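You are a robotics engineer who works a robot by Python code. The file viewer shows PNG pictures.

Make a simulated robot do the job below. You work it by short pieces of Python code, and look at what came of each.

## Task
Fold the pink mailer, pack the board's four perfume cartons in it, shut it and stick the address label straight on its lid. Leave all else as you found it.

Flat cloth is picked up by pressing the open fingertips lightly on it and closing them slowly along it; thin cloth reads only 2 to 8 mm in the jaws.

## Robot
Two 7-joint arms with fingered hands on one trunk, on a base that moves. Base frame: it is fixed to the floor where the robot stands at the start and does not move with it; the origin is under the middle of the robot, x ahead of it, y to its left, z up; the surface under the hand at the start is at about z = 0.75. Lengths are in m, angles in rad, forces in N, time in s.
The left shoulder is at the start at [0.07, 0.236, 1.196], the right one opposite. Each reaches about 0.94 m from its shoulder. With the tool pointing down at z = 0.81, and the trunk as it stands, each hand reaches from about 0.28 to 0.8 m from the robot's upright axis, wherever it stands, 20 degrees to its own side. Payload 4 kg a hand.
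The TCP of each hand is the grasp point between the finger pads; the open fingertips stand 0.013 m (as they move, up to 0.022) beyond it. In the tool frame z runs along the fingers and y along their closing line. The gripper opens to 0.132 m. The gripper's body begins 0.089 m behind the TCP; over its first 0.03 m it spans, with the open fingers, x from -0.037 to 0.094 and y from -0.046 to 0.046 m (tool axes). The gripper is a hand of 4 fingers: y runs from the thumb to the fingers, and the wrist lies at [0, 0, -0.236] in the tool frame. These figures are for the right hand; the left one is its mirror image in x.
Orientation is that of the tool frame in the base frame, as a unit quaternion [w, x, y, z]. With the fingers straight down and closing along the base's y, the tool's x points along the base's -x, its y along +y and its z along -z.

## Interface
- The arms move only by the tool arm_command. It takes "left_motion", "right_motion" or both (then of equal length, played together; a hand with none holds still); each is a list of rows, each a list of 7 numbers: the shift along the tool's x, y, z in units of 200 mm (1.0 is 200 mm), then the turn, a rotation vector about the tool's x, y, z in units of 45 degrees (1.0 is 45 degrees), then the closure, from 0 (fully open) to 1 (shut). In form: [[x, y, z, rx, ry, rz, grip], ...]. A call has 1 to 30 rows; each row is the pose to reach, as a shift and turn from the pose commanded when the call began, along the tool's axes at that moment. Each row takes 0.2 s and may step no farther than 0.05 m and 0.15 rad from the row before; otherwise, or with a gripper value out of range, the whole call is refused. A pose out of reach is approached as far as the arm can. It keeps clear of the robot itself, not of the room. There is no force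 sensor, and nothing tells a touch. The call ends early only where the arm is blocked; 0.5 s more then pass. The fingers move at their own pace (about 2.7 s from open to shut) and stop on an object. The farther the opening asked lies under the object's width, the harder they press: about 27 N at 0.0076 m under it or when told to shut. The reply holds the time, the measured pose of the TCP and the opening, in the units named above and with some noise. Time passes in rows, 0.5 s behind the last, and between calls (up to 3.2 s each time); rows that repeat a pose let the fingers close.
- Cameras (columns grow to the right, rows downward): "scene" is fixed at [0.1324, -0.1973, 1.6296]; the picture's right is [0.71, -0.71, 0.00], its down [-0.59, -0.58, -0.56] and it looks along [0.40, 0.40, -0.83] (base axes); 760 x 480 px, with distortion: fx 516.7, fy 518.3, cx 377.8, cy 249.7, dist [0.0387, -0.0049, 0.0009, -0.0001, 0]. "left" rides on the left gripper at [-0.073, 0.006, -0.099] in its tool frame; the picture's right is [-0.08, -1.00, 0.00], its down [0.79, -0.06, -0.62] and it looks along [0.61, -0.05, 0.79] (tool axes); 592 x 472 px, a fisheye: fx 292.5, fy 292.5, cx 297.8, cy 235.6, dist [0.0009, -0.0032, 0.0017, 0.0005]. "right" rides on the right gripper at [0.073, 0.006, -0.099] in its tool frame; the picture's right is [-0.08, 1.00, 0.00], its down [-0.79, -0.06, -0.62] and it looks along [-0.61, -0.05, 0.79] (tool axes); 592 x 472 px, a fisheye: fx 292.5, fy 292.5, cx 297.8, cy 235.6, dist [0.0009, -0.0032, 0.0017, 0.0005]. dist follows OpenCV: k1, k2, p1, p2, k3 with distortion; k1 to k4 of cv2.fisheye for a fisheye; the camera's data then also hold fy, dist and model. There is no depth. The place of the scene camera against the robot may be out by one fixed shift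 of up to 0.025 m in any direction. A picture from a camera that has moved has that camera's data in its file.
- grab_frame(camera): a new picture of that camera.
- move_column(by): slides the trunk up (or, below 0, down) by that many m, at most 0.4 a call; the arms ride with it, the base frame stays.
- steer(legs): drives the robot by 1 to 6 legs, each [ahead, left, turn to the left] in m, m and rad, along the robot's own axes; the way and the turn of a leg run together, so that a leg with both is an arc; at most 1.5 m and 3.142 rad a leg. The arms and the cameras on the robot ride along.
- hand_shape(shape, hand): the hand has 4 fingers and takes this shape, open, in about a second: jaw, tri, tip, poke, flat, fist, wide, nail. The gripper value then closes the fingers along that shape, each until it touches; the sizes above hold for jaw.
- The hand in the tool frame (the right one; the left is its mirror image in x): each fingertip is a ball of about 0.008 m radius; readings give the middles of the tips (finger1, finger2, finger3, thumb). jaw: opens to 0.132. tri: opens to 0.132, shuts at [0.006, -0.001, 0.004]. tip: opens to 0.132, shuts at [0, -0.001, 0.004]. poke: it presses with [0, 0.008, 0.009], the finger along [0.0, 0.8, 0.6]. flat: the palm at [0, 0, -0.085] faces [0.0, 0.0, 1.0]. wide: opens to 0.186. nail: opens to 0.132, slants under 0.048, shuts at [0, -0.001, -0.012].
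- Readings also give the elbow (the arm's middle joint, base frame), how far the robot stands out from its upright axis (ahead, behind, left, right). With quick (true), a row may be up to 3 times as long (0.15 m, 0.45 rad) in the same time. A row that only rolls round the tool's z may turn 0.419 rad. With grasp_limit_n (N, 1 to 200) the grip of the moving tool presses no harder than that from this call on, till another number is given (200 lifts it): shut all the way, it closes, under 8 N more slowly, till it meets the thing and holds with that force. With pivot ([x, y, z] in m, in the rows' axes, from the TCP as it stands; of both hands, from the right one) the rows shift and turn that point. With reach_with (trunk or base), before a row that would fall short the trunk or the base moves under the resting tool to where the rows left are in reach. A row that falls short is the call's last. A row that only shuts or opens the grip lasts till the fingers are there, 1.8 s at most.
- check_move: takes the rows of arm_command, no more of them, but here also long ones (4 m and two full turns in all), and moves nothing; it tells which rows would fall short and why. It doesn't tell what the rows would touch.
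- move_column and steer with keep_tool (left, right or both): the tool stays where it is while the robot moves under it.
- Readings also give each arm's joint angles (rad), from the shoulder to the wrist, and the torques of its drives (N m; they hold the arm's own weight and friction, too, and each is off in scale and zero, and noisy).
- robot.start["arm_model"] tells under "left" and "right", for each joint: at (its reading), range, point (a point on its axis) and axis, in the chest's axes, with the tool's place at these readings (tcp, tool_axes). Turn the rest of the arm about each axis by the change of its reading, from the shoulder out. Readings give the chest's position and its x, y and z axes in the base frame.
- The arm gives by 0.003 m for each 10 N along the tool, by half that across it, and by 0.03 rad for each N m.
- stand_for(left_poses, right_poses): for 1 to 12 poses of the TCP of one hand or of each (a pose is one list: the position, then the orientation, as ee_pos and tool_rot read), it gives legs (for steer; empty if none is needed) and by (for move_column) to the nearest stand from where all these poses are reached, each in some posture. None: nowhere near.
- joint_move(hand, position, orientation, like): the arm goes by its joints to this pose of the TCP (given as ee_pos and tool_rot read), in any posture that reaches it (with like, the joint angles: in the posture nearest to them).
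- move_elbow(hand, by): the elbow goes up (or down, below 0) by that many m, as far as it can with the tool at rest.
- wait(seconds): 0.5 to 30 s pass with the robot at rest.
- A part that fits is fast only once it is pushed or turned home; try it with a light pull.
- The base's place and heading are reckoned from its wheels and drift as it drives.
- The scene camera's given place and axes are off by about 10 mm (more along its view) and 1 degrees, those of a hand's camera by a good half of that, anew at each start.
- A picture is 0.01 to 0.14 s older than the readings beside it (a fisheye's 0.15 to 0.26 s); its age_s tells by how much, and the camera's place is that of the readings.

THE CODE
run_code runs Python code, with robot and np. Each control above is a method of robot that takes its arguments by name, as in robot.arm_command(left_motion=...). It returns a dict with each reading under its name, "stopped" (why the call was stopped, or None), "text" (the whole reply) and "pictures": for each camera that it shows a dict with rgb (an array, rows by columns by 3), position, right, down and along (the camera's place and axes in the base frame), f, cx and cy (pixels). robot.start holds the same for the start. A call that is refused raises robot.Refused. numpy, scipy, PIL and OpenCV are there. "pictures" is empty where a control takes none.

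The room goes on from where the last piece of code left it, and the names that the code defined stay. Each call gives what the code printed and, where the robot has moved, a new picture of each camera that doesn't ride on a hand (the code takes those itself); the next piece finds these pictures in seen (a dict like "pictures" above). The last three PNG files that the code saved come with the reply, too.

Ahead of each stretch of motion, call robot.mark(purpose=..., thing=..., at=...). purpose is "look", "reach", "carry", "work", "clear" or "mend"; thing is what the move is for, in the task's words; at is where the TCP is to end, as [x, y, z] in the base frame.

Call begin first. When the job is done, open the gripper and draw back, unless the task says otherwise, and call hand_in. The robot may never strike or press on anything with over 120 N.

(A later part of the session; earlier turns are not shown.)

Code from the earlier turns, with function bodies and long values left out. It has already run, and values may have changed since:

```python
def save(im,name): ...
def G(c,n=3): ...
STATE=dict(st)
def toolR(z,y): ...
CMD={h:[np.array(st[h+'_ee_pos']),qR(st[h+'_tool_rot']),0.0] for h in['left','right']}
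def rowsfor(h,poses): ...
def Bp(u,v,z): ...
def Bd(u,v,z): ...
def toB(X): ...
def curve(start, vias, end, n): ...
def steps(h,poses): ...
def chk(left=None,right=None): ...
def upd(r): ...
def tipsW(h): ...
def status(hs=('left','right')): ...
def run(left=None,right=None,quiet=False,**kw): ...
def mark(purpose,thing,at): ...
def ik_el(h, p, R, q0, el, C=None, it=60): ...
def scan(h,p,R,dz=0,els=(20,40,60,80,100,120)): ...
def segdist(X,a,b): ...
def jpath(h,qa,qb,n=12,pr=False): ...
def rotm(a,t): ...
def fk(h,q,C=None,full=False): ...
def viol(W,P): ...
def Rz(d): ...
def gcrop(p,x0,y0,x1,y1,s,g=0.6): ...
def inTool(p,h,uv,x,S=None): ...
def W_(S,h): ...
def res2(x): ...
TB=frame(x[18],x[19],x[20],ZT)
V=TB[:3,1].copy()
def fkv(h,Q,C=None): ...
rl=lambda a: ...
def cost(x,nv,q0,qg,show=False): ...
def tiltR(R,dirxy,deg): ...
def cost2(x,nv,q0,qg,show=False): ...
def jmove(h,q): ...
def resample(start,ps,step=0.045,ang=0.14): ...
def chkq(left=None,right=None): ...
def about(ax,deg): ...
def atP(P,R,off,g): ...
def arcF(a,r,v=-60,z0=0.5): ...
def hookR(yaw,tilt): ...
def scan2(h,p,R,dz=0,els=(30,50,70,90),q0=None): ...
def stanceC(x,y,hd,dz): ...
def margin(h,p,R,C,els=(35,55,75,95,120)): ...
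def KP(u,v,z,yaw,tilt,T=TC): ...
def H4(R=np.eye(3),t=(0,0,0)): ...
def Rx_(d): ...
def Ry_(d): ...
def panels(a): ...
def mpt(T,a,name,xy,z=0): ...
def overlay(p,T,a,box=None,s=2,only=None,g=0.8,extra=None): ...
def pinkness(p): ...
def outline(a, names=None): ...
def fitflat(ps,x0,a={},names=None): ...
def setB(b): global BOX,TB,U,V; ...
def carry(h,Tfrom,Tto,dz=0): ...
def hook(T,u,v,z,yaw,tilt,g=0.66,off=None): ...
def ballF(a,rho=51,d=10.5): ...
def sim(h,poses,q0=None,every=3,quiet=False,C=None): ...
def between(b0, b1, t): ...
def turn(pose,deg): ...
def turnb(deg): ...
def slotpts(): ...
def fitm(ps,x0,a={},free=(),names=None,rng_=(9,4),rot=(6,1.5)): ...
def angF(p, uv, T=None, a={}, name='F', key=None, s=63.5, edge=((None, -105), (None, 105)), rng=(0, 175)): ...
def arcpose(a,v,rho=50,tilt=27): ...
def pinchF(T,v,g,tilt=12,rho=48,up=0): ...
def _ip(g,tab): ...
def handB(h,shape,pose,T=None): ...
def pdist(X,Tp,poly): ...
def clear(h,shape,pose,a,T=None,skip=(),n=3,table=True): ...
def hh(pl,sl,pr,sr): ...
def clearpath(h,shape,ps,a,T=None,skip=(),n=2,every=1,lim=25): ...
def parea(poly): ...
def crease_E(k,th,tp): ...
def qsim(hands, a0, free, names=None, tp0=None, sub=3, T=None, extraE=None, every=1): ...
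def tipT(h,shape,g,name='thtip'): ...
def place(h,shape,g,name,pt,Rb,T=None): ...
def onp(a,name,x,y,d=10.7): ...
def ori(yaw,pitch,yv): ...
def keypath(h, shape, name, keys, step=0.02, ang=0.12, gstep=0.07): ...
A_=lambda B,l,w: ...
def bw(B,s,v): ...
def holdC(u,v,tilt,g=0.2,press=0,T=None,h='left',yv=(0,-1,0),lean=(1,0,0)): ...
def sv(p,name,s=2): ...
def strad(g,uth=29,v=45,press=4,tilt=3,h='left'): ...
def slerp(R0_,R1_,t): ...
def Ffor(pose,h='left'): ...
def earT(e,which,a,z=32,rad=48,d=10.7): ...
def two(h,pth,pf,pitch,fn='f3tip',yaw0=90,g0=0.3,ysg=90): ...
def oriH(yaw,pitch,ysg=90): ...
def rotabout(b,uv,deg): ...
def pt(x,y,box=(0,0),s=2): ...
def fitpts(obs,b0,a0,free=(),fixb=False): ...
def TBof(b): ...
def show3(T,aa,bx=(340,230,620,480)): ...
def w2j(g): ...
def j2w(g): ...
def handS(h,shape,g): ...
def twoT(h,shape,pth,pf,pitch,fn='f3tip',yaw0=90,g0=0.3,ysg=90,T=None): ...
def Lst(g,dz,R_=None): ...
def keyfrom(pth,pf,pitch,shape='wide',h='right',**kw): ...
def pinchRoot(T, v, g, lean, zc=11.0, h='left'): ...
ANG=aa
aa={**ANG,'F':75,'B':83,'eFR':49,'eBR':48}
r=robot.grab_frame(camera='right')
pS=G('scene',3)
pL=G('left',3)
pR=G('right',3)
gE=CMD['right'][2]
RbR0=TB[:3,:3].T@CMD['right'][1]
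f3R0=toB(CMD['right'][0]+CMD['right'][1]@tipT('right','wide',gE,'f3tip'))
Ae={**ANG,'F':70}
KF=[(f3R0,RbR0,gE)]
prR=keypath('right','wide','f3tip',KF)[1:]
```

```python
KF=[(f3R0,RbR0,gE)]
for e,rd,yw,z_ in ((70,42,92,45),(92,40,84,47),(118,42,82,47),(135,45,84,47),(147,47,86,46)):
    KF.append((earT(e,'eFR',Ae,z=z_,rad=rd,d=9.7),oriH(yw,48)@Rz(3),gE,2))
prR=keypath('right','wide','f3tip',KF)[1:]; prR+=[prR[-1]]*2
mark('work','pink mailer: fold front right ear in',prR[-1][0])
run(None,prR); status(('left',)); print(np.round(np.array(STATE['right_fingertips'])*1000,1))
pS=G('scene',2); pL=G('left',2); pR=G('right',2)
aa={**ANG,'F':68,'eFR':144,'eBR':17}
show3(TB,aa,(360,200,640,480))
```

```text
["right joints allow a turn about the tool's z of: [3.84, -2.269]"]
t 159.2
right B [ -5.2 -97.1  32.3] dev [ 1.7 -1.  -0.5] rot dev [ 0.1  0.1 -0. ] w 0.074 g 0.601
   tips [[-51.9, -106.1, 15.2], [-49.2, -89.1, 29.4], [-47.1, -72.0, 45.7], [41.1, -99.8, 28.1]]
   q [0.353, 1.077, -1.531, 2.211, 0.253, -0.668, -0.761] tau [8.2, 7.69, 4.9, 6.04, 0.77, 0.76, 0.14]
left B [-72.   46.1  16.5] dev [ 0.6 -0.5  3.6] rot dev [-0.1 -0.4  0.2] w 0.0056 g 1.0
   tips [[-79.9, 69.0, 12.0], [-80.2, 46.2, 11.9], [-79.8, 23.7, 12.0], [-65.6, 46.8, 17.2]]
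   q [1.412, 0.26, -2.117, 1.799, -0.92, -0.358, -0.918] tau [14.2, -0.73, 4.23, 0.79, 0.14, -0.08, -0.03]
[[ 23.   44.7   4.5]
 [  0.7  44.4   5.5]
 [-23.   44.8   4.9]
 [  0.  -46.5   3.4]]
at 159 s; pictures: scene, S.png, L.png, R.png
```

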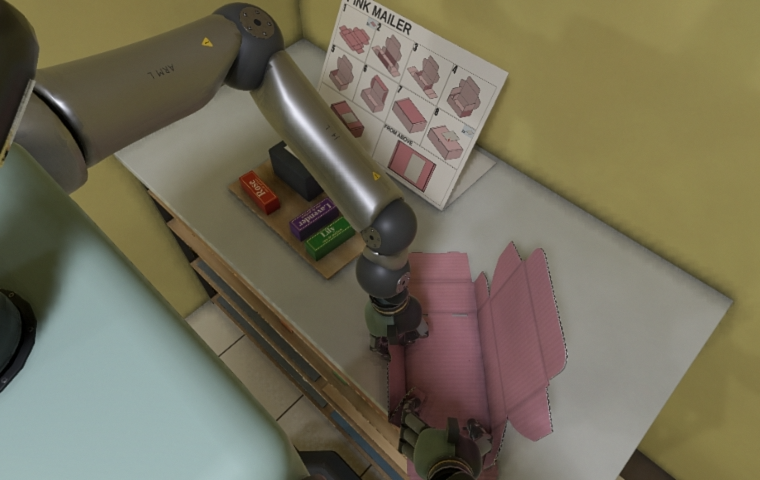

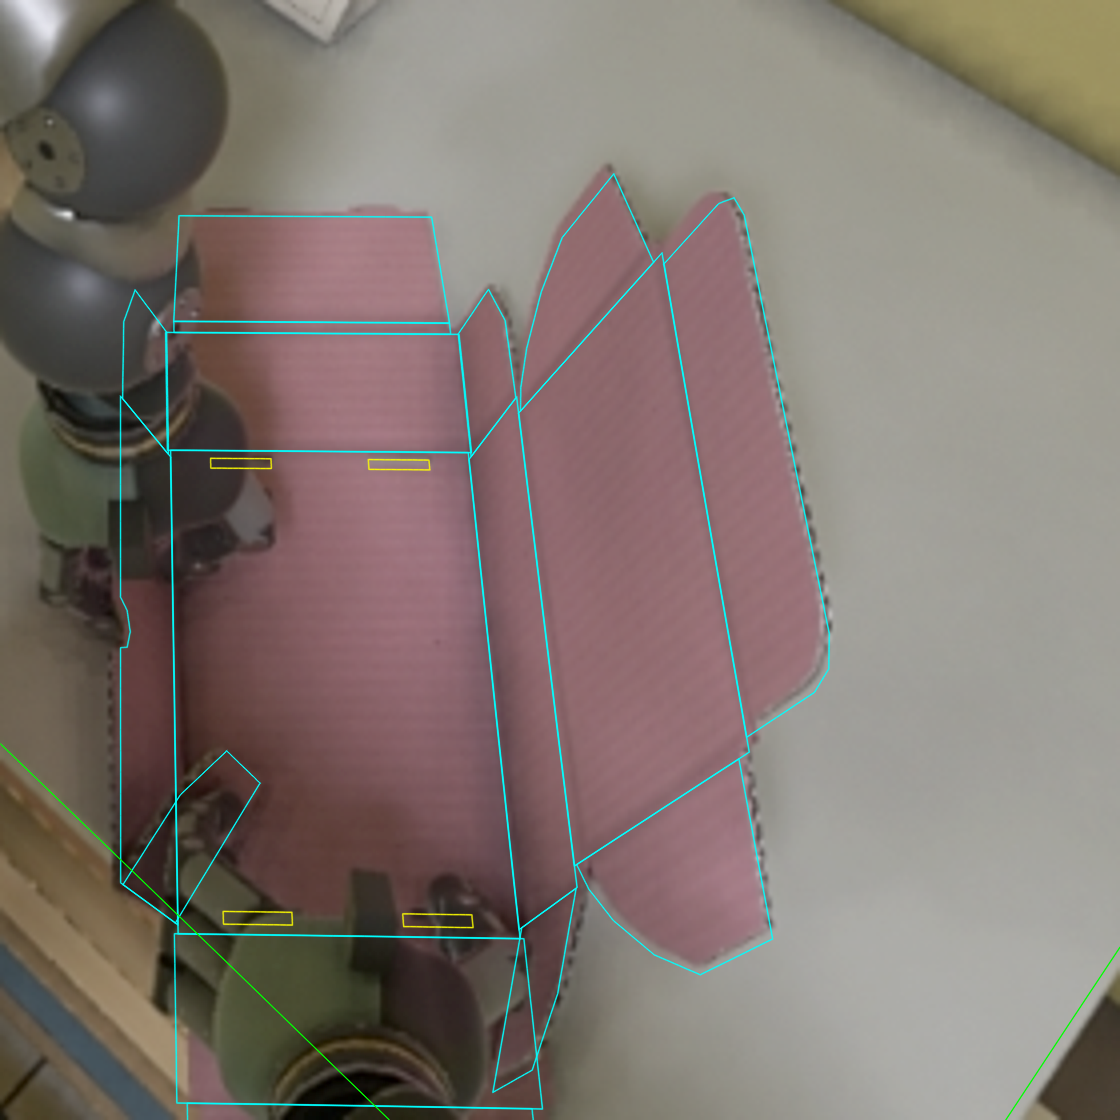

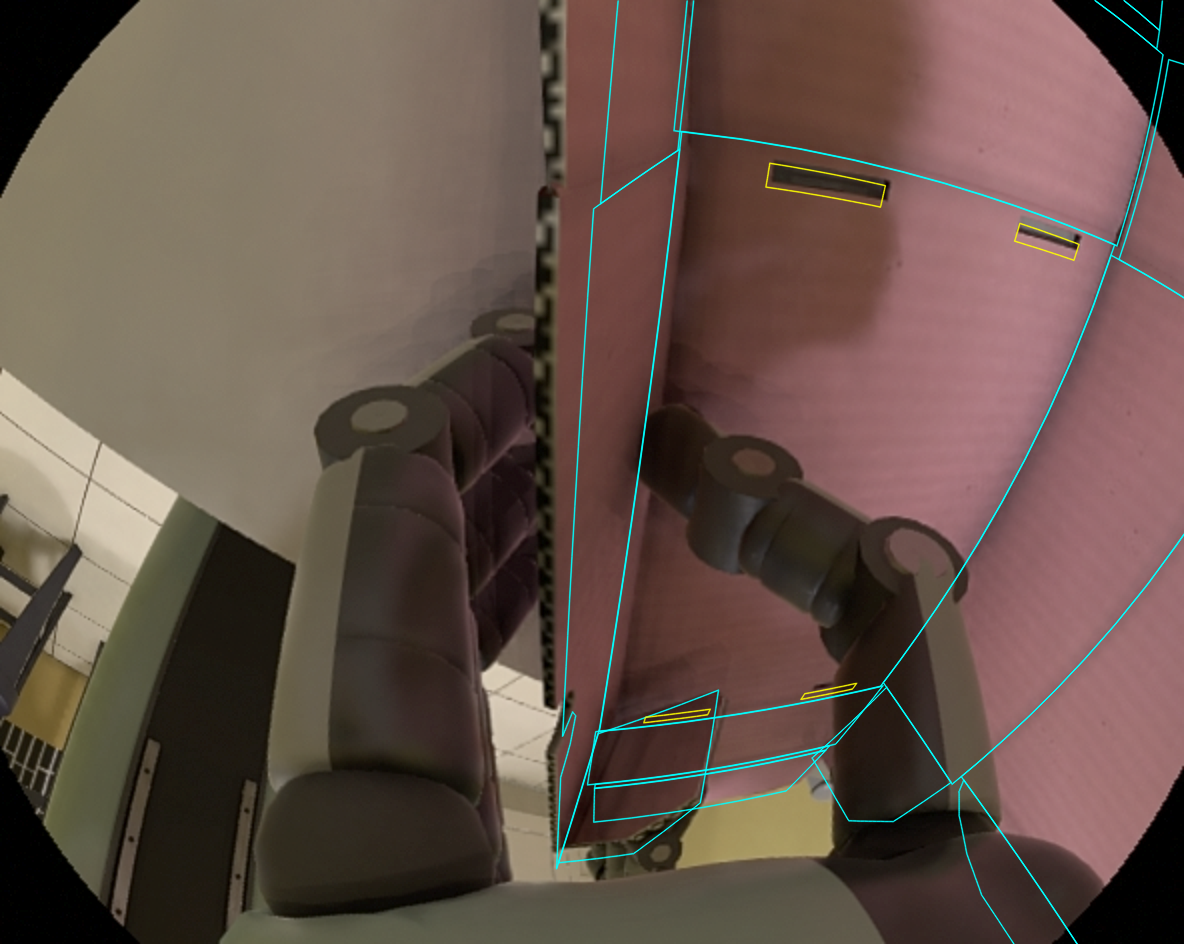

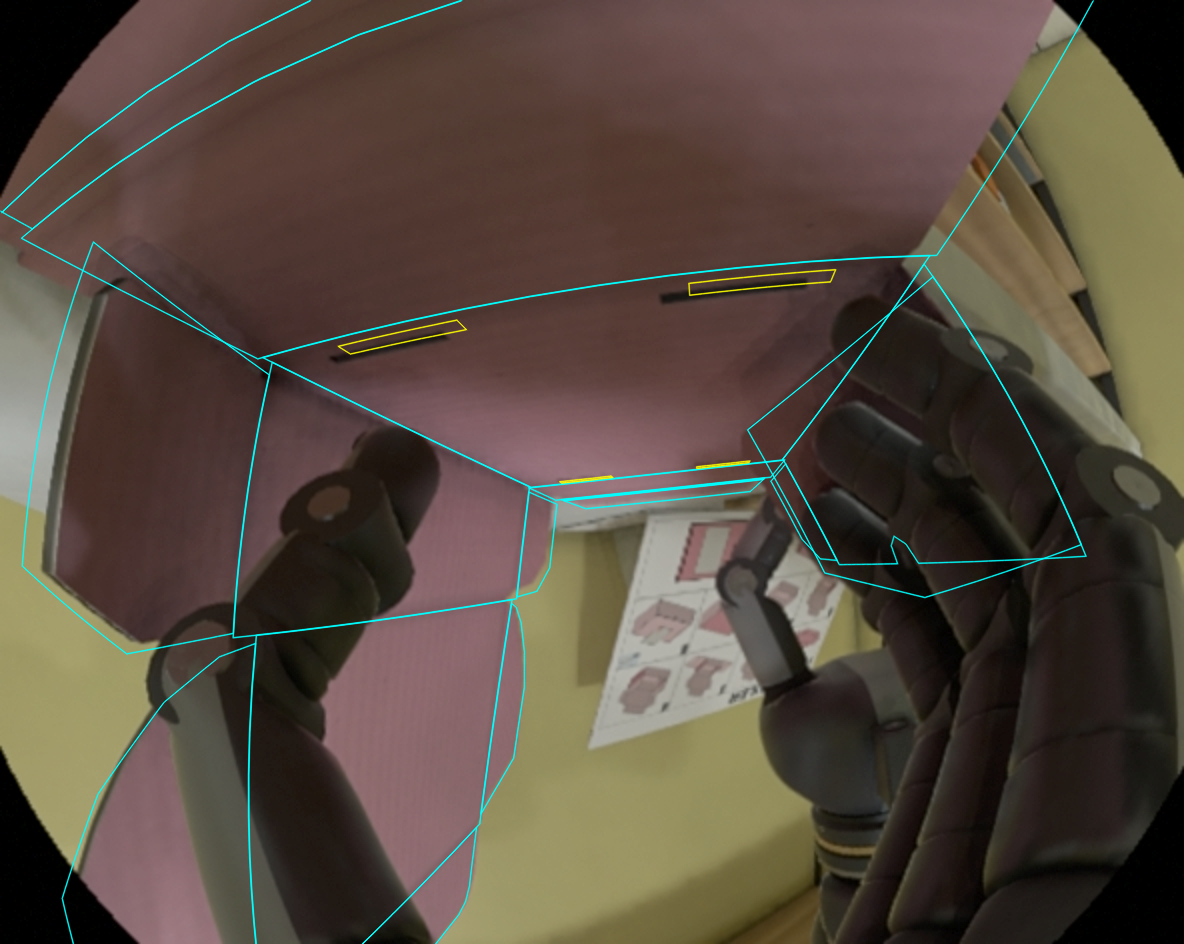

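```python
setB(np.array([BOX[0]+0.001*V[0],BOX[1]+0.001*V[1],BOX[2]+0.3])); ANG.update({'F':66,'B':79,'eFR':77,'eBR':18})
RbR0=TB[:3,:3].T@CMD['right'][1]; thR0=toB(CMD['right'][0]+CMD['right'][1]@tipT('right','wide',gE))
Ae={**ANG,'B':82}
KB=[(thR0,RbR0,gE),((36,-150,30),oriH(86,48)@Rz(4),gE),((42,-186,29),oriH(96,47)@Rz(5),0.52),((72,-184,26),oriH(112,46)@Rz(6),0.36),((75,-160,24),oriH(122,45)@Rz(6),0.29)]
n0=len(keypath('right','wide','thtip',KB,step=0.025))-1
for e,rd,yw in ((25,47,124),(50,46,126),(72,45,128),(95,44,130),(118,44,130),(135,46,128),(147,47,126)):
    KB.append((earT(e,'eBR',Ae,z=24+max(0,e-60)*0.07,rad=rd),oriH(yw,45)@Rz(6),0.29,2 if e>30 else 1))
prR=keypath('right','wide','thtip',KB,step=0.025)[1:]; print(n0,len(prR),steps('right',prR))
clearpath('right','wide',prR[:n0],{**ANG,'eFR':100},n=3,lim=12)
o,tp=qsim([('right','wide',prR[n0-1:])],ANG,['B','eBR','lid','wR'],names=['B','eBR','wR','lid'],tp0={'B':81,'eBR':18,'lid':-2,'wR':-13},every=2)
clearpath('right','wide',prR[n0:],ANG,skip=('eBR',),n=2,lim=20,every=2); print(hh([CMD['left']],'jaw',prR,'wide'),chkq(None,prR))
```

```text
10 23 (np.float64(0.022325877655421055), np.float64(0.0891425218483468))
  0 [('eFR', -8.8, 'f3M'), ('sR', 6.5, 'f1tip'), ('table', 9.1, 'f1tip')]
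  1 [('eFR', -4.1, 'f3tip'), ('sR', 7.4, 'f1tip'), ('eBR', 11.3, 'thM')]
  2 [('sR', 8.3, 'f1tip'), ('eBR', 9.3, 'thM'), ('eFR', 12.1, 'f3tip')]
  3 [('eBR', 5.6, 'thtip'), ('iR', 8.8, 'f1tip'), ('rR', 9.0, 'f1tip')]
  4 [('iR', 9.3, 'f1tip'), ('eBR', 12.8, 'thtip'), ('rR', 19.5, 'thtip')]
  5 [('eBR', 8.5, 'thtip'), ('iR', 9.4, 'f1tip'), ('rR', 18.4, 'thtip')]
  6 [('eBR', 9.2, 'thtip'), ('iR', 9.5, 'f1tip'), ('rR', 17.2, 'thtip')]
  7 [('iR', 9.7, 'f1tip'), ('eBR', 14.5, 'thtip'), ('rR', 16.7, 'thtip')]
  8 [('iR', 9.4, 'f1tip'), ('eBR', 9.9, 'thtip'), ('sR', 14.5, 'thtip')]
  9 [('eBR', 7.8, 'thtip'), ('iR', 9.2, 'f1tip'), ('sR', 13.7, 'thtip')]
0 {'B': 79, 'eBR': 18, 'lid': -3, 'wR': -13} []
2 {'B': 82, 'eBR': 38, 'lid': -3, 'wR': -13} [('R.thtip', 'eBR', [45, 20, -11], 0.4)]
4 {'B': 82, 'eBR': 61, 'lid': -3, 'wR': -13} [('R.thtip', 'eBR', [45, 18, -10], 0.7)]
6 {'B': 80, 'eBR': 83, 'lid': -3, 'wR': -13} [('R.thtip', 'eBR', [44, 17, -10], 0.9)]
8 {'B': 78, 'eBR': 106, 'lid': -3, 'wR': -13} [('R.thtip', 'eBR', [44, 16, -10], 1.0)]
10 {'B': 76, 'eBR': 125, 'lid': -3, 'wR': -13} [('R.thtip', 'eBR', [47, 17, -10], 1.1)]
12 {'B': 74, 'eBR': 138, 'lid': -3, 'wR': -13} [('R.thtip', 'eBR', [49, 18, -10], 1.1)]
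13 {'B': 73, 'eBR': 143, 'lid': -3, 'wR': -13} [('R.thtip', 'eBR', [50, 18, -10], 1.1)]
  0 [('iR', 8.5, 'f1tip'), ('sR', 13.3, 'thtip')]
  2 [('iR', 12.8, 'f1tip'), ('sR', 13.3, 'thtip')]
  4 [('sR', 14.1, 'thtip'), ('table', 15.8, 'thtip')]
  6 [('sR', 15.7, 'thtip'), ('base', 16.0, 'thtip')]
  8 [('base', 17.4, 'thtip'), ('table', 19.1, 'thtip')]
  10 [('sR', 17.9, 'f1tip'), ('base', 18.5, 'thtip')]
  12 [('sR', 17.1, 'f1tip'), ('base', 19.4, 'thtip')]
(100.0, 0, 'conn', 'f3M') every row is in reach
at 159 s; pictures: scene
```

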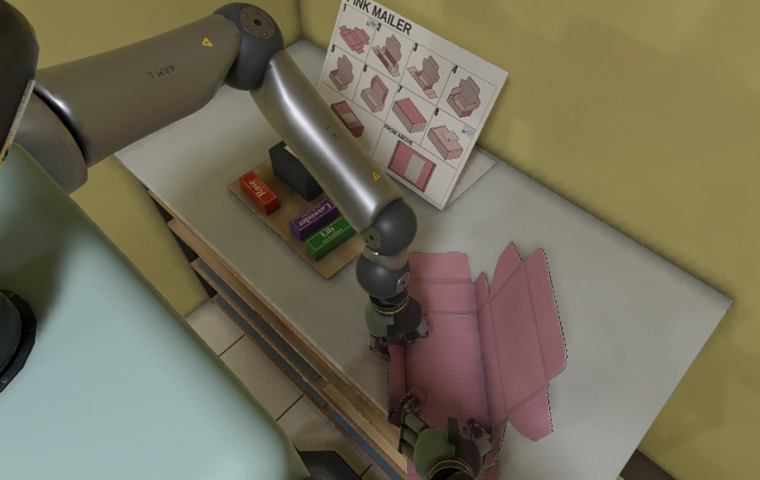

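```python
KB0=[(thR0,RbR0,gE),((34,-150,30),oriH(86,48)@Rz(4),gE),((40,-191,29),oriH(96,47)@Rz(5),0.52),((74,-189,26),oriH(112,46)@Rz(6),0.36),((77,-160,24),oriH(122,45)@Rz(6),0.29)]
prR=keypath('right','wide','thtip',KB0,step=0.025)[1:]
mark('reach','pink mailer: back right ear',prR[-1][0])
run(None,prR); status(('left',))
pS=G('scene',3); pL=G('left',3); pR=G('right',3)
aa={**ANG,'F':66,'eFR':77,'eBR':18}
show3(TB,aa,(360,200,640,480))
```

```text
["right joints allow a turn about the tool's z of: [3.84, -2.094]"]
t 161.6
right B [  12.3 -199.4   34.7] dev [ 0.4 -1.9  2.3] rot dev [ 0.2 -0.  -0.2] w 0.1094 g 0.29
   tips [[-41.9, -242.0, 19.6], [-48.4, -226.4, 35.9], [-55.1, -211.1, 51.2], [68.8, -166.1, 27.0]]
   q [0.45, 1.384, -1.491, 2.091, -0.211, 0.065, -0.944] tau [7.33, 11.81, 5.06, 3.79, 0.99, 0.74, 0.04]
left B [-71.7  45.5  16.5] dev [ 0.6 -0.5  3.6] rot dev [-0.1 -0.4  0.2] w 0.0054 g 1.0
   tips [[-79.6, 68.4, 12.0], [-80.0, 45.6, 11.9], [-79.7, 23.1, 12.0], [-65.4, 46.2, 17.2]]
   q [1.412, 0.262, -2.117, 1.799, -0.92, -0.358, -0.92] tau [14.75, -0.83, 4.2, 0.5, 0.22, -0.07, -0.1]
at 162 s; pictures: scene, S.png, L.png, R.png
```

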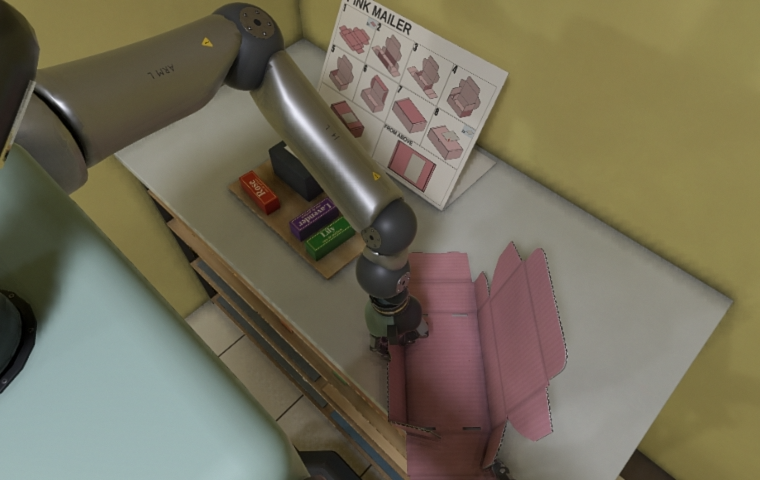

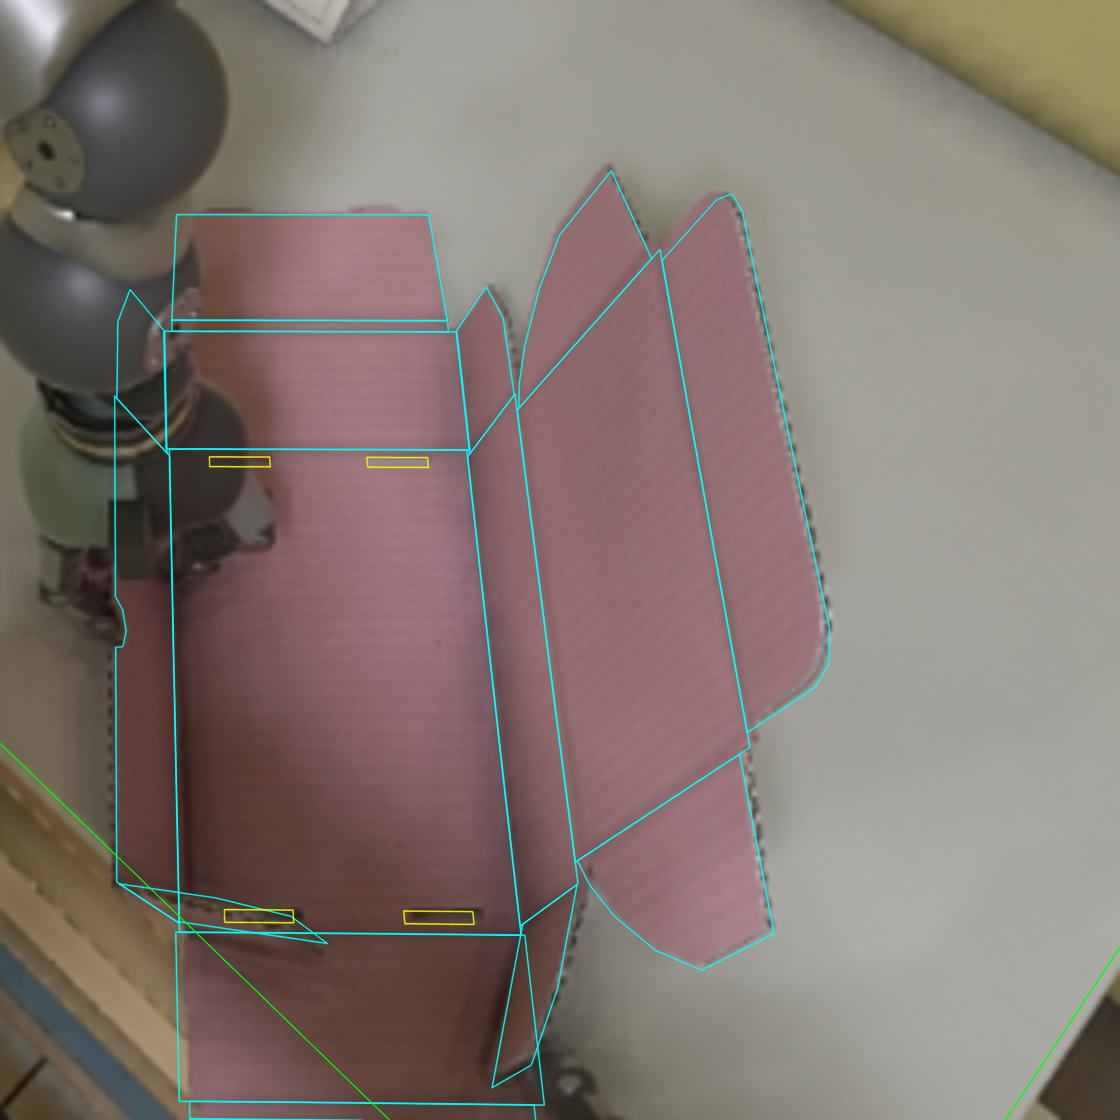

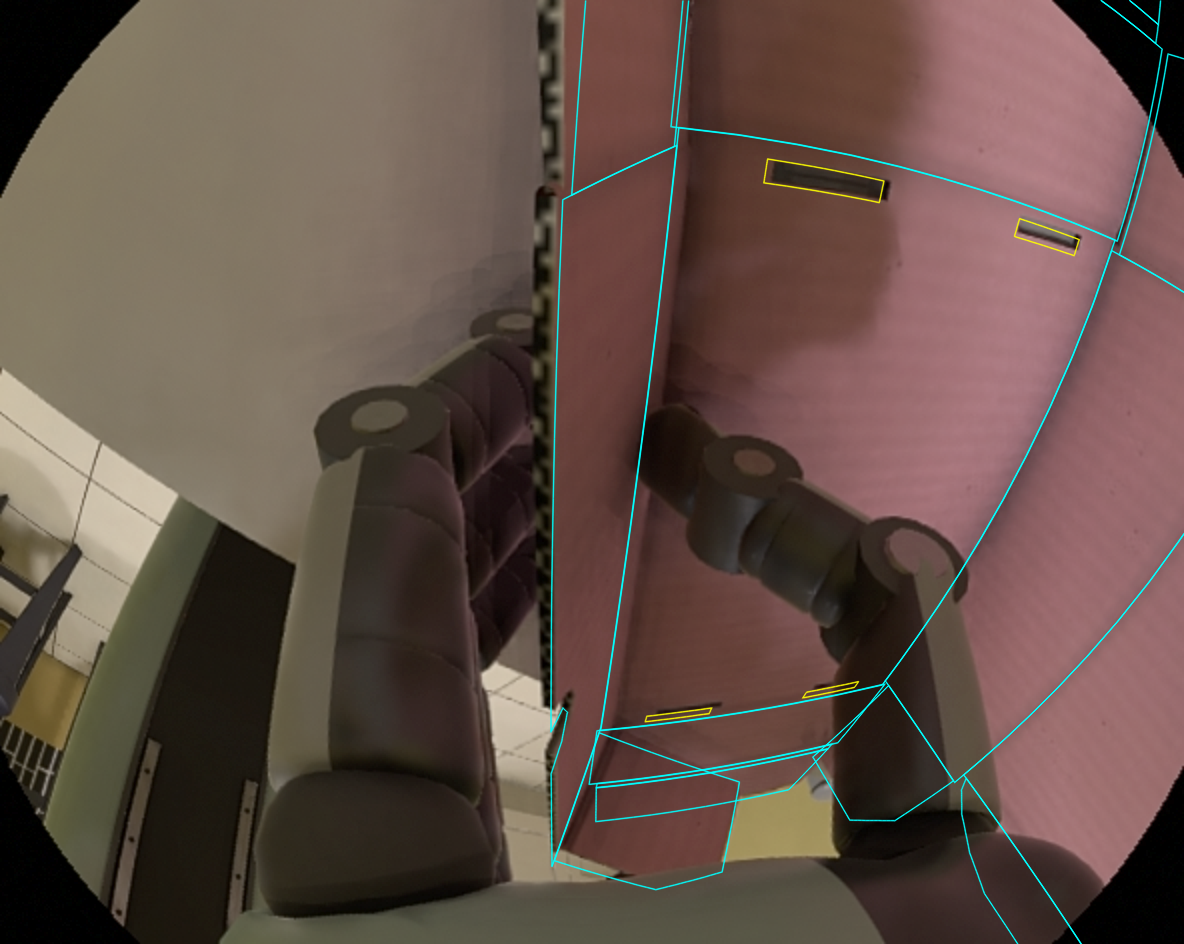

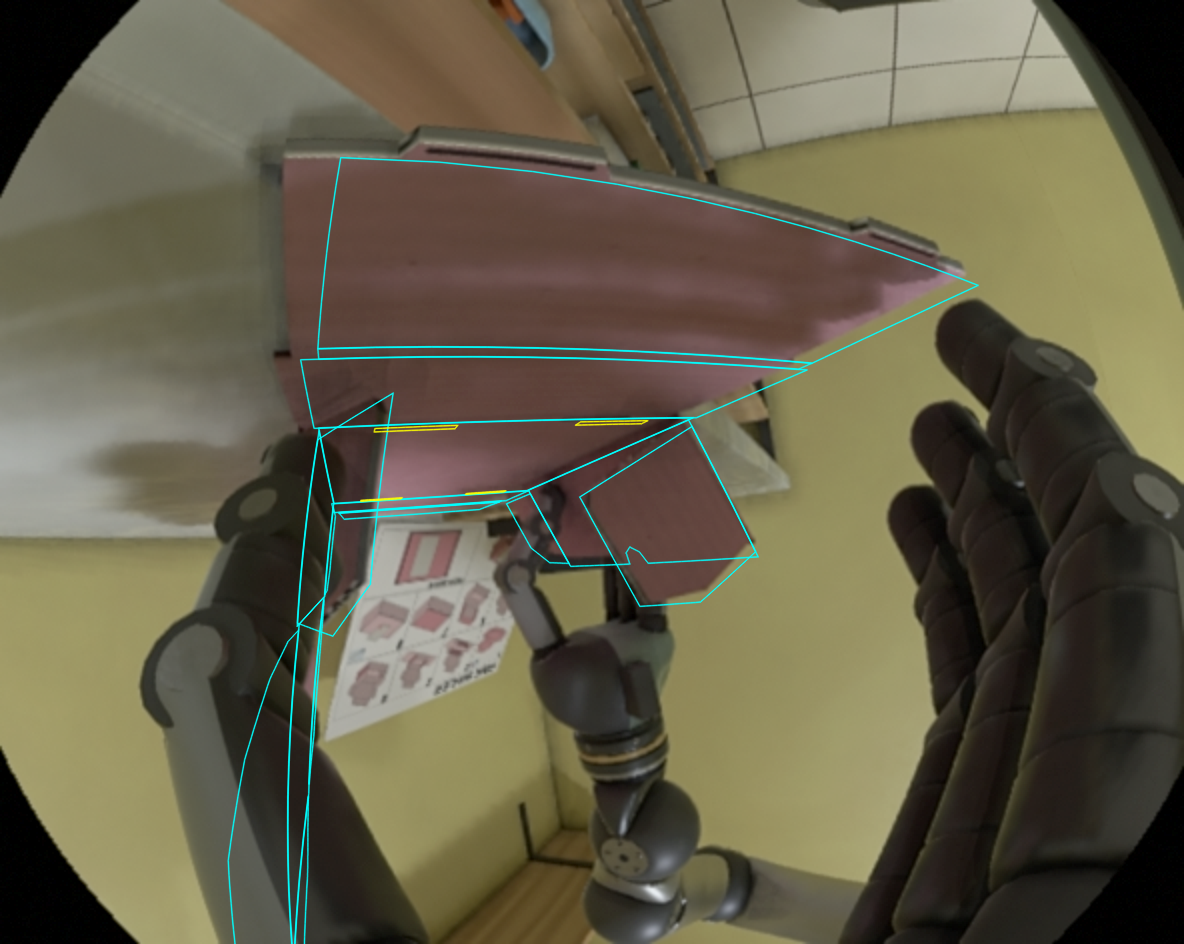

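```python
bx=(360,200)
obs=[(pL,pt(831,181),'base',(-36.5,102)),(pL,pt(1048,234),'base',(36.5,102)),(pL,pt(689,709),'base',(-36.5,-102)),
(pS,pt(396,463,bx,4),'base',(36.5,102)),(pS,pt(267,914,bx,4),'base',(-36.5,-102)),(pS,pt(446,914,bx,4),'base',(36.5,-102))]
bb,aa=fitpts(obs,BOX,aa); print(BOX,bb); setB(bb)
ANG.update({'F':64,'eFR':76,'eBR':18})
RbR0=TB[:3,:3].T@CMD['right'][1]; thR0=toB(CMD['right'][0]+CMD['right'][1]@tipT('right','wide',0.29)); print(thR0)
Ae={**ANG,'B':81}
KB=[(thR0,RbR0,0.29)]
for e,rd,yw in ((25,47,124),(50,46,126),(72,45,128),(95,44,130),(118,44,130),(135,46,128),(151,47,126)):
    KB.append((earT(e,'eBR',{**Ae,'B':81-max(0,e-90)*0.07},z=24+max(0,e-60)*0.07,rad=rd),oriH(yw,45)@Rz(6),0.29,2))
prR=keypath('right','wide','thtip',KB,step=0.025)[1:]; prR+=[prR[-1]]*2
clearpath('right','wide',prR,ANG,skip=('eBR',),n=2,lim=10)
mark('work','pink mailer: fold back right ear in',prR[-1][0])
run(None,prR); status(('left',))
pS=G('scene',2); pL=G('left',2); pR=G('right',2)
aa={**ANG,'B':73,'eBR':146}
show3(TB,aa,(360,200,640,480))
```

```text
res [0.6 0.7 2.2 1.8 0.6 0.4]
[  0.4303  -0.0559 -46.5436] [  0.4322  -0.057  -45.6126]
[  72.3508 -161.8222   24.    ]
  0 [('iR', 8.8, 'f1tip'), ('sR', 13.3, 'thtip')]
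  1 [('iR', 8.5, 'f1tip'), ('sR', 13.3, 'thtip')]
  2 [('iR', 9.2, 'f1tip'), ('sR', 13.3, 'thtip')]
["right joints allow a turn about the tool's z of: [3.84, -2.094]"]
t 165.4
right B [ -19.3 -112.5   39.4] dev [ 0.4 -1.5  0.6] rot dev [-0.1  0.1  0. ] w 0.1314 g 0.29
   tips [[-76.5, -162.6, 25.2], [-84.8, -147.8, 41.1], [-91.5, -133.6, 56.8], [43.8, -71.3, 31.1]]
   q [0.62, 1.168, -1.485, 2.065, -0.396, -0.054, -0.841] tau [11.83, 9.08, 6.84, 4.2, 1.14, 0.65, 0.02]
left B [-73.   46.1  16.5] dev [ 0.6 -0.5  3.6] rot dev [-0.1 -0.4  0.2] w 0.0054 g 1.0
   tips [[-80.5, 69.1, 12.0], [-81.3, 46.3, 11.9], [-81.4, 23.8, 12.0], [-66.6, 46.6, 17.2]]
   q [1.431, 0.255, -2.133, 1.808, -0.909, -0.347, -0.904] tau [14.73, -0.9, 4.13, 0.83, 0.04, -0.03, -0.06]
at 165 s; pictures: scene, S.png, L.png, R.png
```

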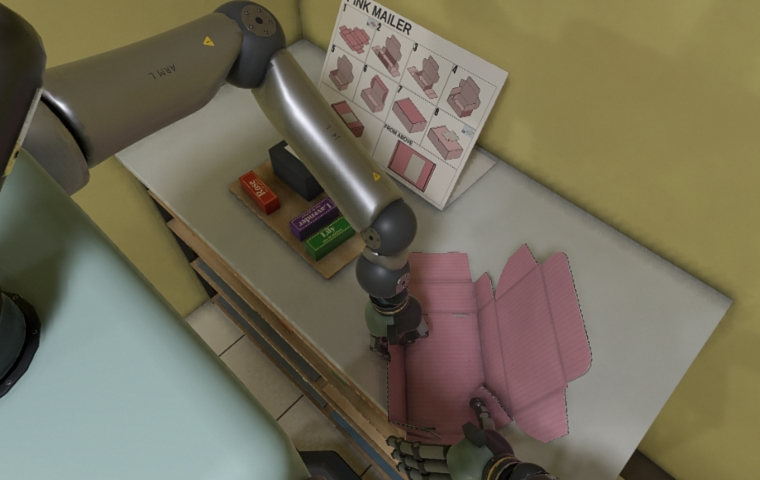

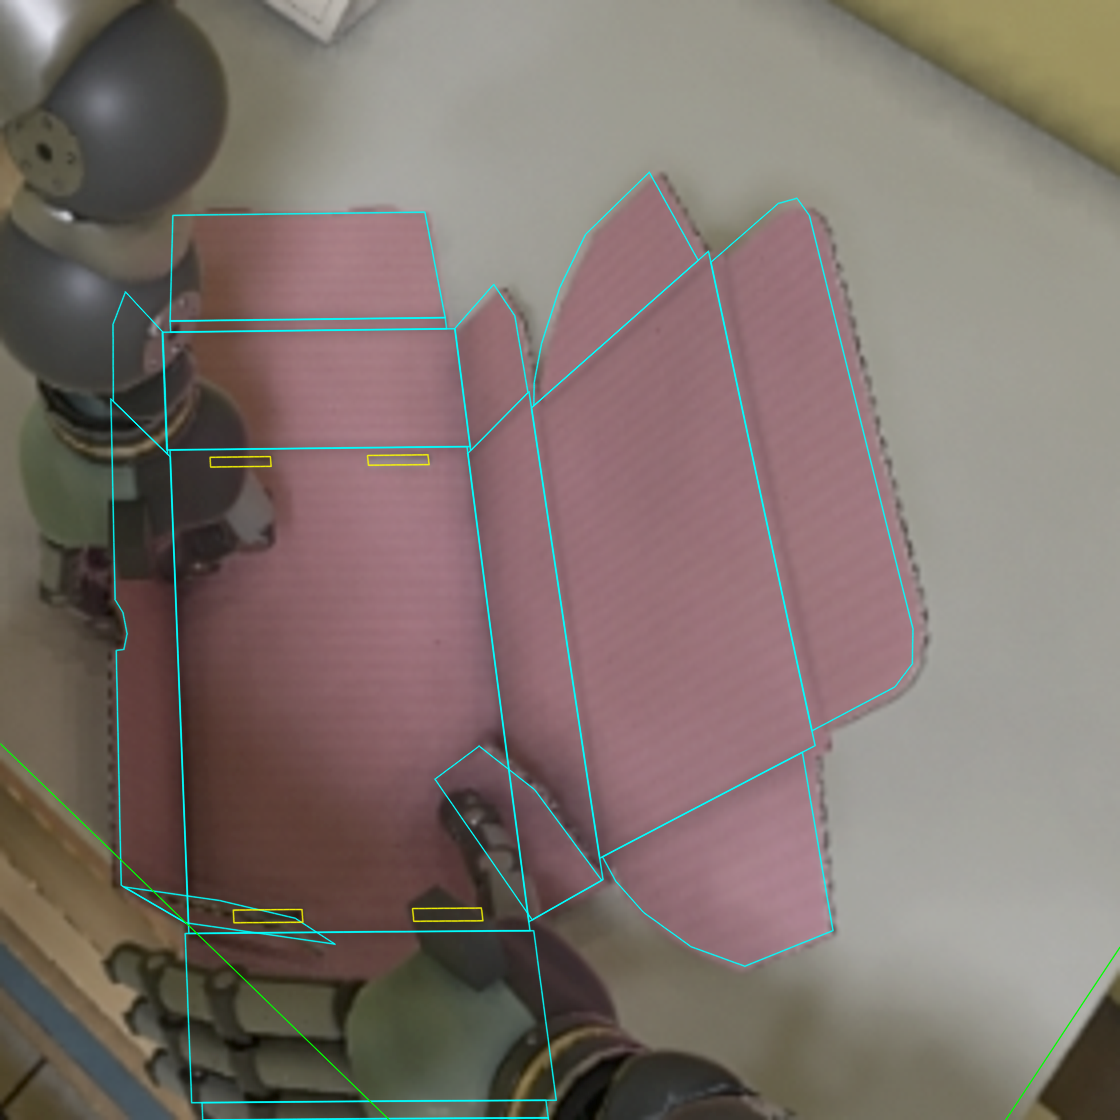

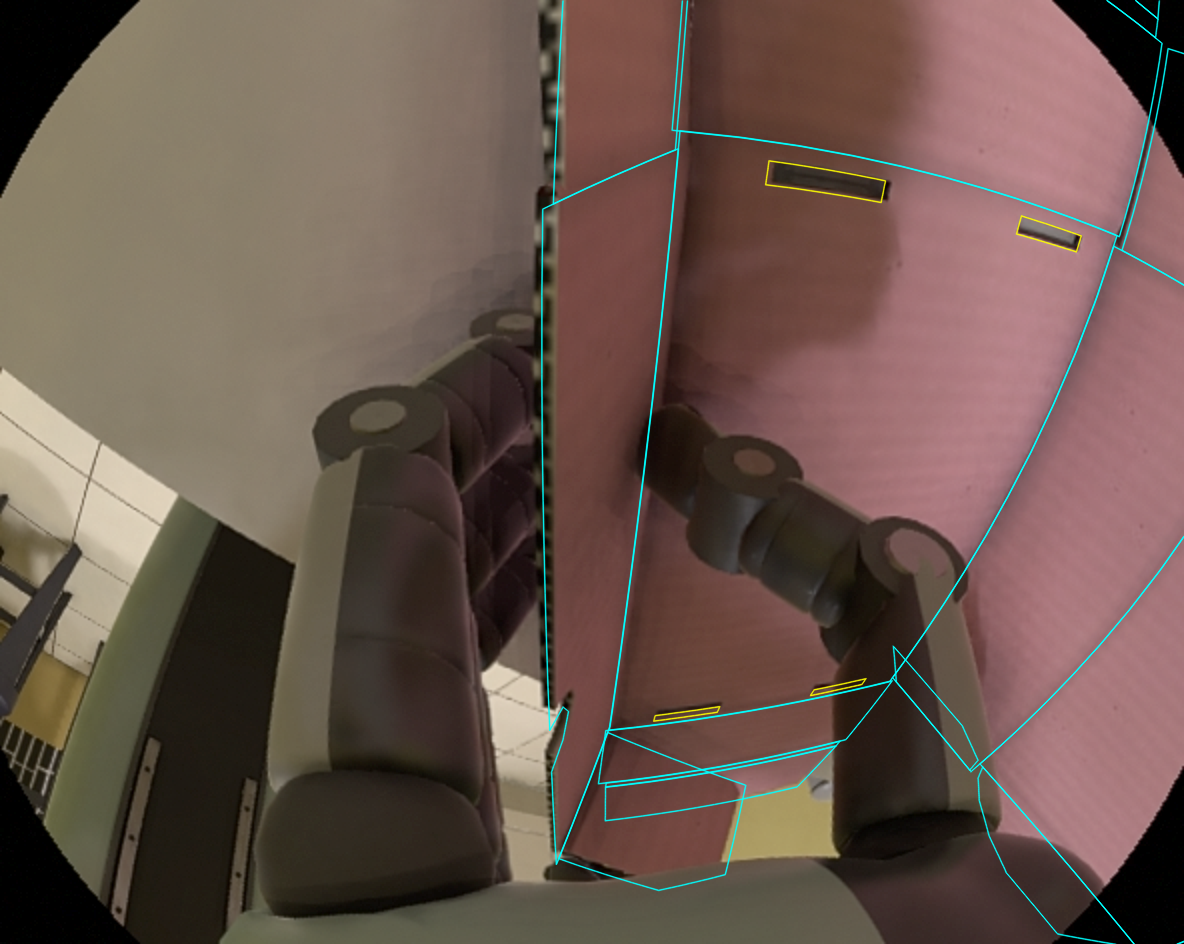

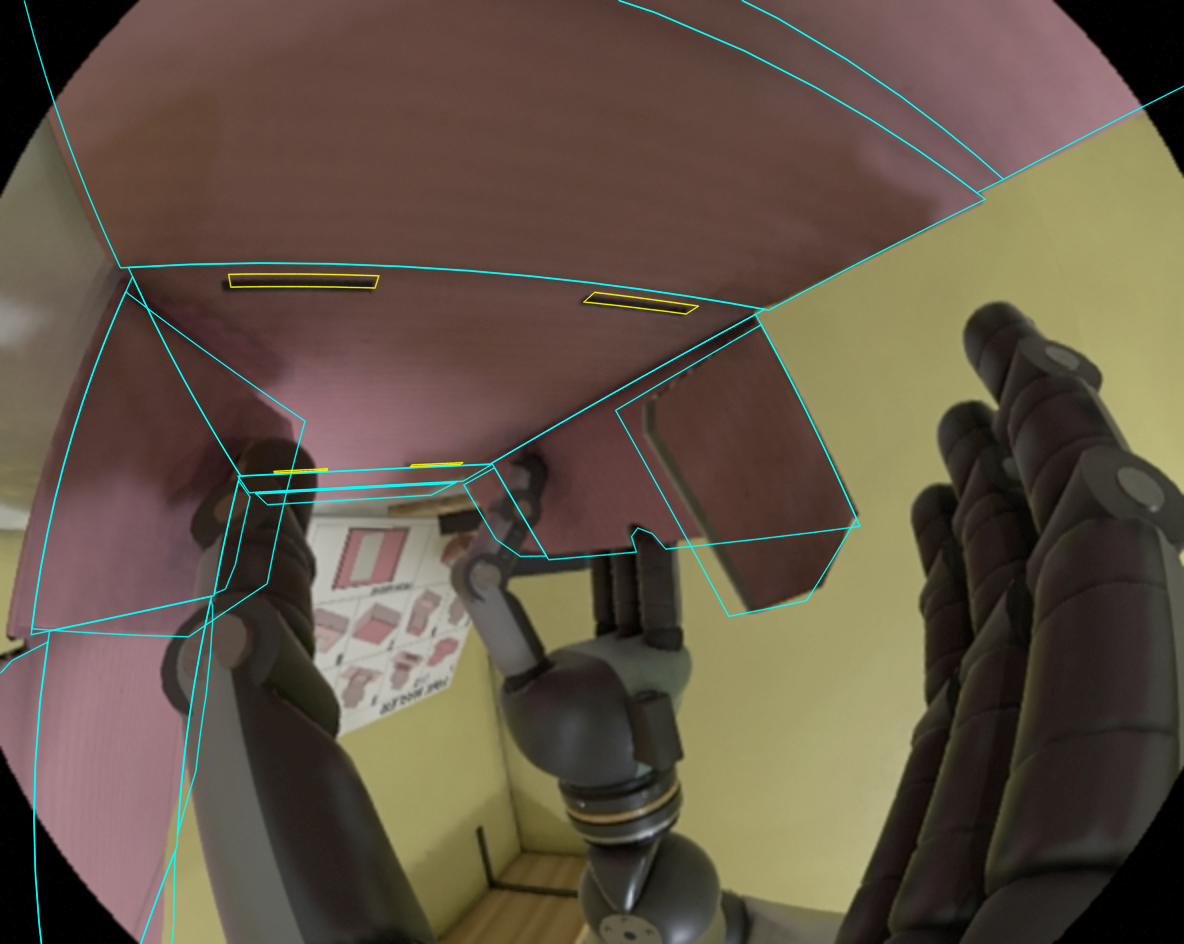

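```python
setB(np.array([0.4325,-0.0567,-46.0])); ANG.update({'F':65,'B':79,'eFR':72,'eBR':76,'lid':-3})
gJ=0.585; gW=j2w(gJ); print(gW)
def tauR(t,s=1):   # s=+1: right side (tool leans toward +v)
    t=np.radians(t); return toolR([0,s*np.sin(t),-np.cos(t)],[0,s*np.cos(t),np.sin(t)])
def tauinv(x): return x if x<=28 else 28+(x-28)/0.35
def tauf(x): return x if x<=28 else 28+0.35*(x-28)
def eqside(phi,s_=48):
    t=tauf(phi/2); return tauinv(t*(s_+63*np.cos(np.radians(phi))+6*np.cos(np.radians(phi/2)))/s_)
def fpt(sR,phi,s_=48,u=-22,d=9.7,n='R'):
    p_=onp({'s'+n:sR,'r'+n:phi/2,'i'+n:phi/2},'i'+n,s_,0,d); p_[0]=u; return p_
for phi in (5,10,20,26,32,38,44,50,60,70,90): print(phi,round(eqside(phi)),np.round(fpt(eqside(phi),phi)))
for t in (80,70,60):
    P_=place('right','wide',gW,'f2tip',(-22,-234,-20),tauR(t))
    print(t,margin('right',P_[0],P_[1],None),clear('right','wide',P_,ANG,n=3))
```

```text
0.705483870967742
5 6 [ -22. -226.    9.]
10 12 [ -22. -224.   26.]
20 24 [ -22. -213.   56.]
26 33 [ -22. -198.   77.]
32 50 [ -22. -168.  102.]
38 65 [ -22. -135.  114.]
44 77 [ -22. -104.  115.]
50 88 [-22. -80. 110.]
60 93 [-22. -64. 100.]
70 83 [-22. -75. 100.]
90 54 [ -22. -112.   95.]
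80 (np.float64(0.6118917179654096), 35, array([-0.54  ,  0.7924, -0.7766,  1.4246,  0.3862,  0.827 ,  0.4163])) [('iR', (4.8, 'f1M')), ('table', (36.1, 'f3tip')), ('rR', (51.1, 'f1tip'))]
70 (np.float64(0.5052767271599236), 35, array([-0.6466,  0.8798, -0.6805,  1.623 ,  0.2732,  0.577 ,  0.3452])) [('iR', (1.1, 'f1M')), ('table', (36.1, 'f3tip')), ('rR', (51.1, 'f3tip'))]
60 (np.float64(0.4598820372738345), 35, array([-0.692 ,  0.9805, -0.6735,  1.7929,  0.26  ,  0.3153,  0.3525])) [('iR', (-2.6, 'f2M')), ('table', (36.1, 'f3tip')), ('rR', (51.1, 'f2tip'))]
at 165 s; pictures: none, as the robot has not moved
```

```python
from scipy.optimize import brentq
def wrench(phi,zth,vth=-116.0,g=gW,sR=90.5,u=-22,shape='wide',h='right',n='R'):
    s=1 if n=='R' else -1
    dv=(tipT(h,shape,g,'f2tip')-tipT(h,shape,g,'thtip'))*1000; D=np.linalg.norm(dv); th_=np.array([u,vth,zth])
    s_=brentq(lambda x:np.linalg.norm(fpt(sR,phi,x,u,n=n)-th_)-D,10,100); f_=fpt(sR,phi,s_,u,n=n); d=f_-th_
    t=np.degrees(np.arctan2(d[2],s*d[1])+np.arctan2(dv[2],dv[1])); return (f_,tauR(t,s),g),round(s_,1),round(t,1)
for phi,zth in ((48,50),(60,50),(75,48),(90,45),(105,40),(120,32)): print(phi,*wrench(phi,zth)[1:],np.round(wrench(phi,zth)[0][0]))
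RbR0=TB[:3,:3].T@CMD['right'][1]; f2R0=toB(CMD['right'][0]+CMD['right'][1]@tipT('right','wide',0.29,'f2tip')); print(f2R0)
R78=tauR(78)
KA=[(f2R0,RbR0,0.29),((-88,-205,46),slerp(RbR0,R78,0.08),0.33),((-62,-262,58),slerp(RbR0,R78,0.42),0.5),((-34,-280,28),slerp(RbR0,R78,0.8),0.66),((-22,-262,-16),R78,gW),((-22,-234,-23),R78,gW)]
prA=keypath('right','wide','f2tip',KA,step=0.03,ang=0.13)[1:]; print(len(prA),steps('right',prA))
clearpath('right','wide',prA,ANG,n=2,lim=16); sim('right',prA,every=4); print(chkq(None,prA))
```

```text
48 48.6 57.2 [-22. -75. 110.]
60 49.4 48.2 [-22. -67. 103.]
75 49.9 38.3 [-22. -58.  91.]
90 51.6 28.7 [-22. -52.  78.]
105 54.9 20.0 [-22. -47.  63.]
120 61.2 11.7 [-22. -45.  45.]
[ -83.5517 -148.0125   40.7159]
17 (np.float64(0.03271592460159299), np.float64(0.12994306209636636))
  0 [('eBR', -9.8, 'thD'), ('base', 15.4, 'thtip')]
  1 [('sR', 11.3, 'thtip'), ('table', 13.0, 'thtip')]
  2 [('sR', 3.0, 'thtip'), ('rR', 3.9, 'thtip')]
  3 [('iR', -4.4, 'thtip'), ('table', -2.7, 'thtip')]
  4 [('iR', -9.2, 'thtip'), ('table', -4.6, 'thtip')]
  5 [('iR', -6.5, 'thD'), ('table', 13.3, 'thtip')]
  6 [('iR', 6.9, 'thtip'), ('table', 31.2, 'thtip')]
  16 [('iR', 5.7, 'f1M'), ('table', 36.1, 'f3tip')]
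0 [ 0.54  1.23 -1.48  2.07 -0.33  0.01 -0.85] 0.0 elbow [ 0.15 -0.56  1.17]
4 [ 0.23  1.37 -1.46  1.96  0.01  0.39 -0.63] 0.0 elbow [ 0.1  -0.57  1.2 ]
8 [-0.05  1.3  -1.42  1.77  0.4   0.65 -0.18] 0.0 elbow [ 0.07 -0.56  1.17]
12 [-0.29  1.13 -1.31  1.58  0.72  0.74  0.32] 0.0 elbow [ 0.03 -0.54  1.12]
16 [-0.33  0.88 -1.19  1.4   0.77  0.7   0.65] 0.0 elbow [ 0.   -0.49  1.06]
every row is in reach
at 165 s; pictures: scene
```

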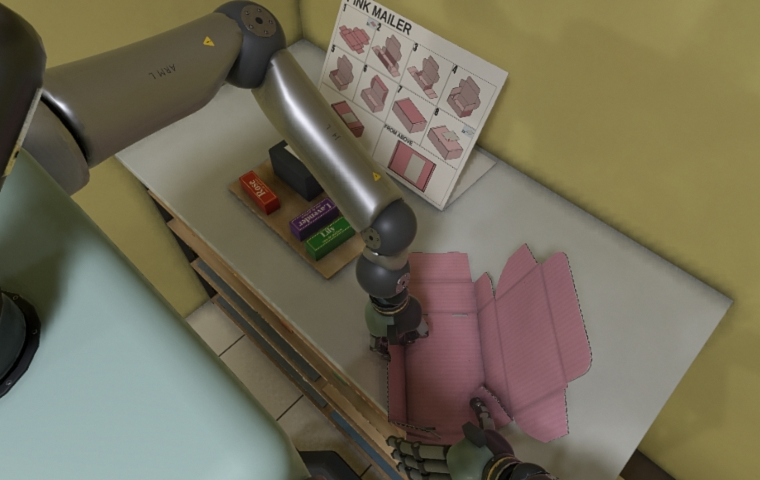

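```python
thR0=toB(CMD['right'][0]+CMD['right'][1]@tipT('right','wide',0.29))
Pend=place('right','wide',gW,'f2tip',(-22,-234,-23),R78); thE=toB(Pend[0]+Pend[1]@tipT('right','wide',gW)); print(thE)
KA=[(thR0,RbR0,0.29),((42,-140,33),slerp(RbR0,R78,0.06),0.29),((34,-220,30),slerp(RbR0,R78,0.28),0.45),((14,-272,6),slerp(RbR0,R78,0.56),0.62),((-8,-288,-45),slerp(RbR0,R78,0.82),gW),(thE+[0,-26,2],R78,gW),(thE,R78,gW)]
prA=keypath('right','wide','thtip',KA,step=0.035,ang=0.14)[1:]; print(len(prA),steps('right',prA))
clearpath('right','wide',prA,ANG,n=2,lim=18); print(chkq(None,prA))
```

```text
[ -22.     -250.6625  -93.3516]
19 (np.float64(0.026076809620810628), np.float64(0.1337649168639066))
  0 [('eBR', -6.7, 'thM'), ('B', 19.8, 'thM')]
  1 [('eBR', -7.4, 'thtip'), ('sR', 21.4, 'thtip')]
  2 [('eBR', 15.3, 'thtip'), ('sR', 22.3, 'thtip')]
  7 [('iR', 13.3, 'thtip'), ('table', 24.9, 'thtip')]
  8 [('iR', 8.8, 'thtip'), ('table', 32.0, 'thtip')]
  9 [('iR', 13.3, 'thtip'), ('table', 42.0, 'thtip')]
  16 [('iR', 15.1, 'f3tip'), ('table', 58.4, 'f3tip')]
  18 [('iR', 5.7, 'f1M'), ('table', 36.1, 'f3tip')]
every row is in reach
at 165 s; pictures: scene
```

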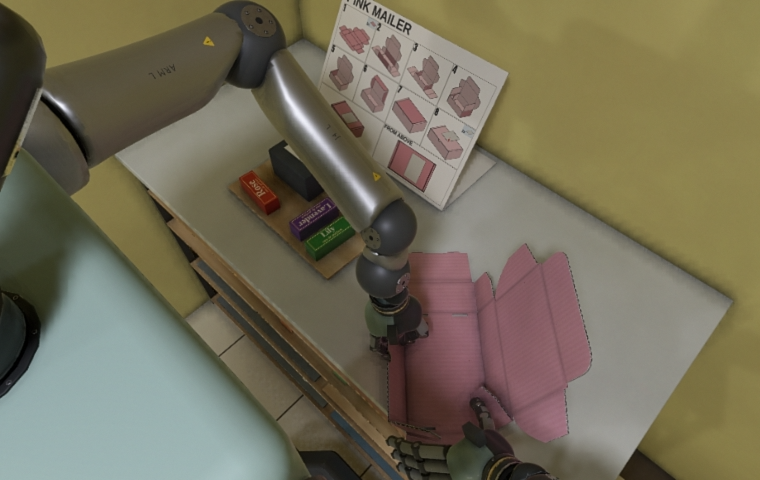

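```python
KA[3]=((14,-279,6),slerp(RbR0,R78,0.56),0.62)
prA=keypath('right','wide','thtip',KA,step=0.04,ang=0.14)[1:]
mark('reach','pink mailer: right side panel',prA[-1][0])
run(None,prA); status(('left',))
pS=G('scene',3); pL=G('left',3); pR=G('right',3)
show3(TB,ANG,(360,200,640,480))
```

```text
["right joints allow a turn about the tool's z of: [3.665, -4.014]"]
t 169.5
right B [ -22.4 -247.8  -55.7] dev [-0.4 -1.5  1. ] rot dev [ 0.2 -0.  -0.3] w 0.0542 g 0.705
   tips [[-45.3, -235.0, -22.6], [-22.2, -235.7, -22.3], [0.4, -235.7, -23.0], [-22.5, -250.9, -92.8]]
   q [-0.213, 0.883, -1.414, 1.358, 0.956, 0.646, 0.761] tau [-0.03, 10.83, 1.4, 2.64, 1.26, 0.79, -0.08]
left B [-73.3  45.2  16.4] dev [ 0.7 -0.4  3.5] rot dev [-0.2 -0.3  0.1] w 0.0054 g 1.0
   tips [[-80.9, 68.2, 11.9], [-81.6, 45.4, 11.8], [-81.5, 22.9, 11.9], [-66.9, 45.8, 17.1]]
   q [1.428, 0.253, -2.135, 1.803, -0.906, -0.346, -0.908] tau [15.33, -0.75, 4.35, 1.06, 0.04, -0.23, 0.0]
at 169 s; pictures: scene, S.png, L.png, R.png
```

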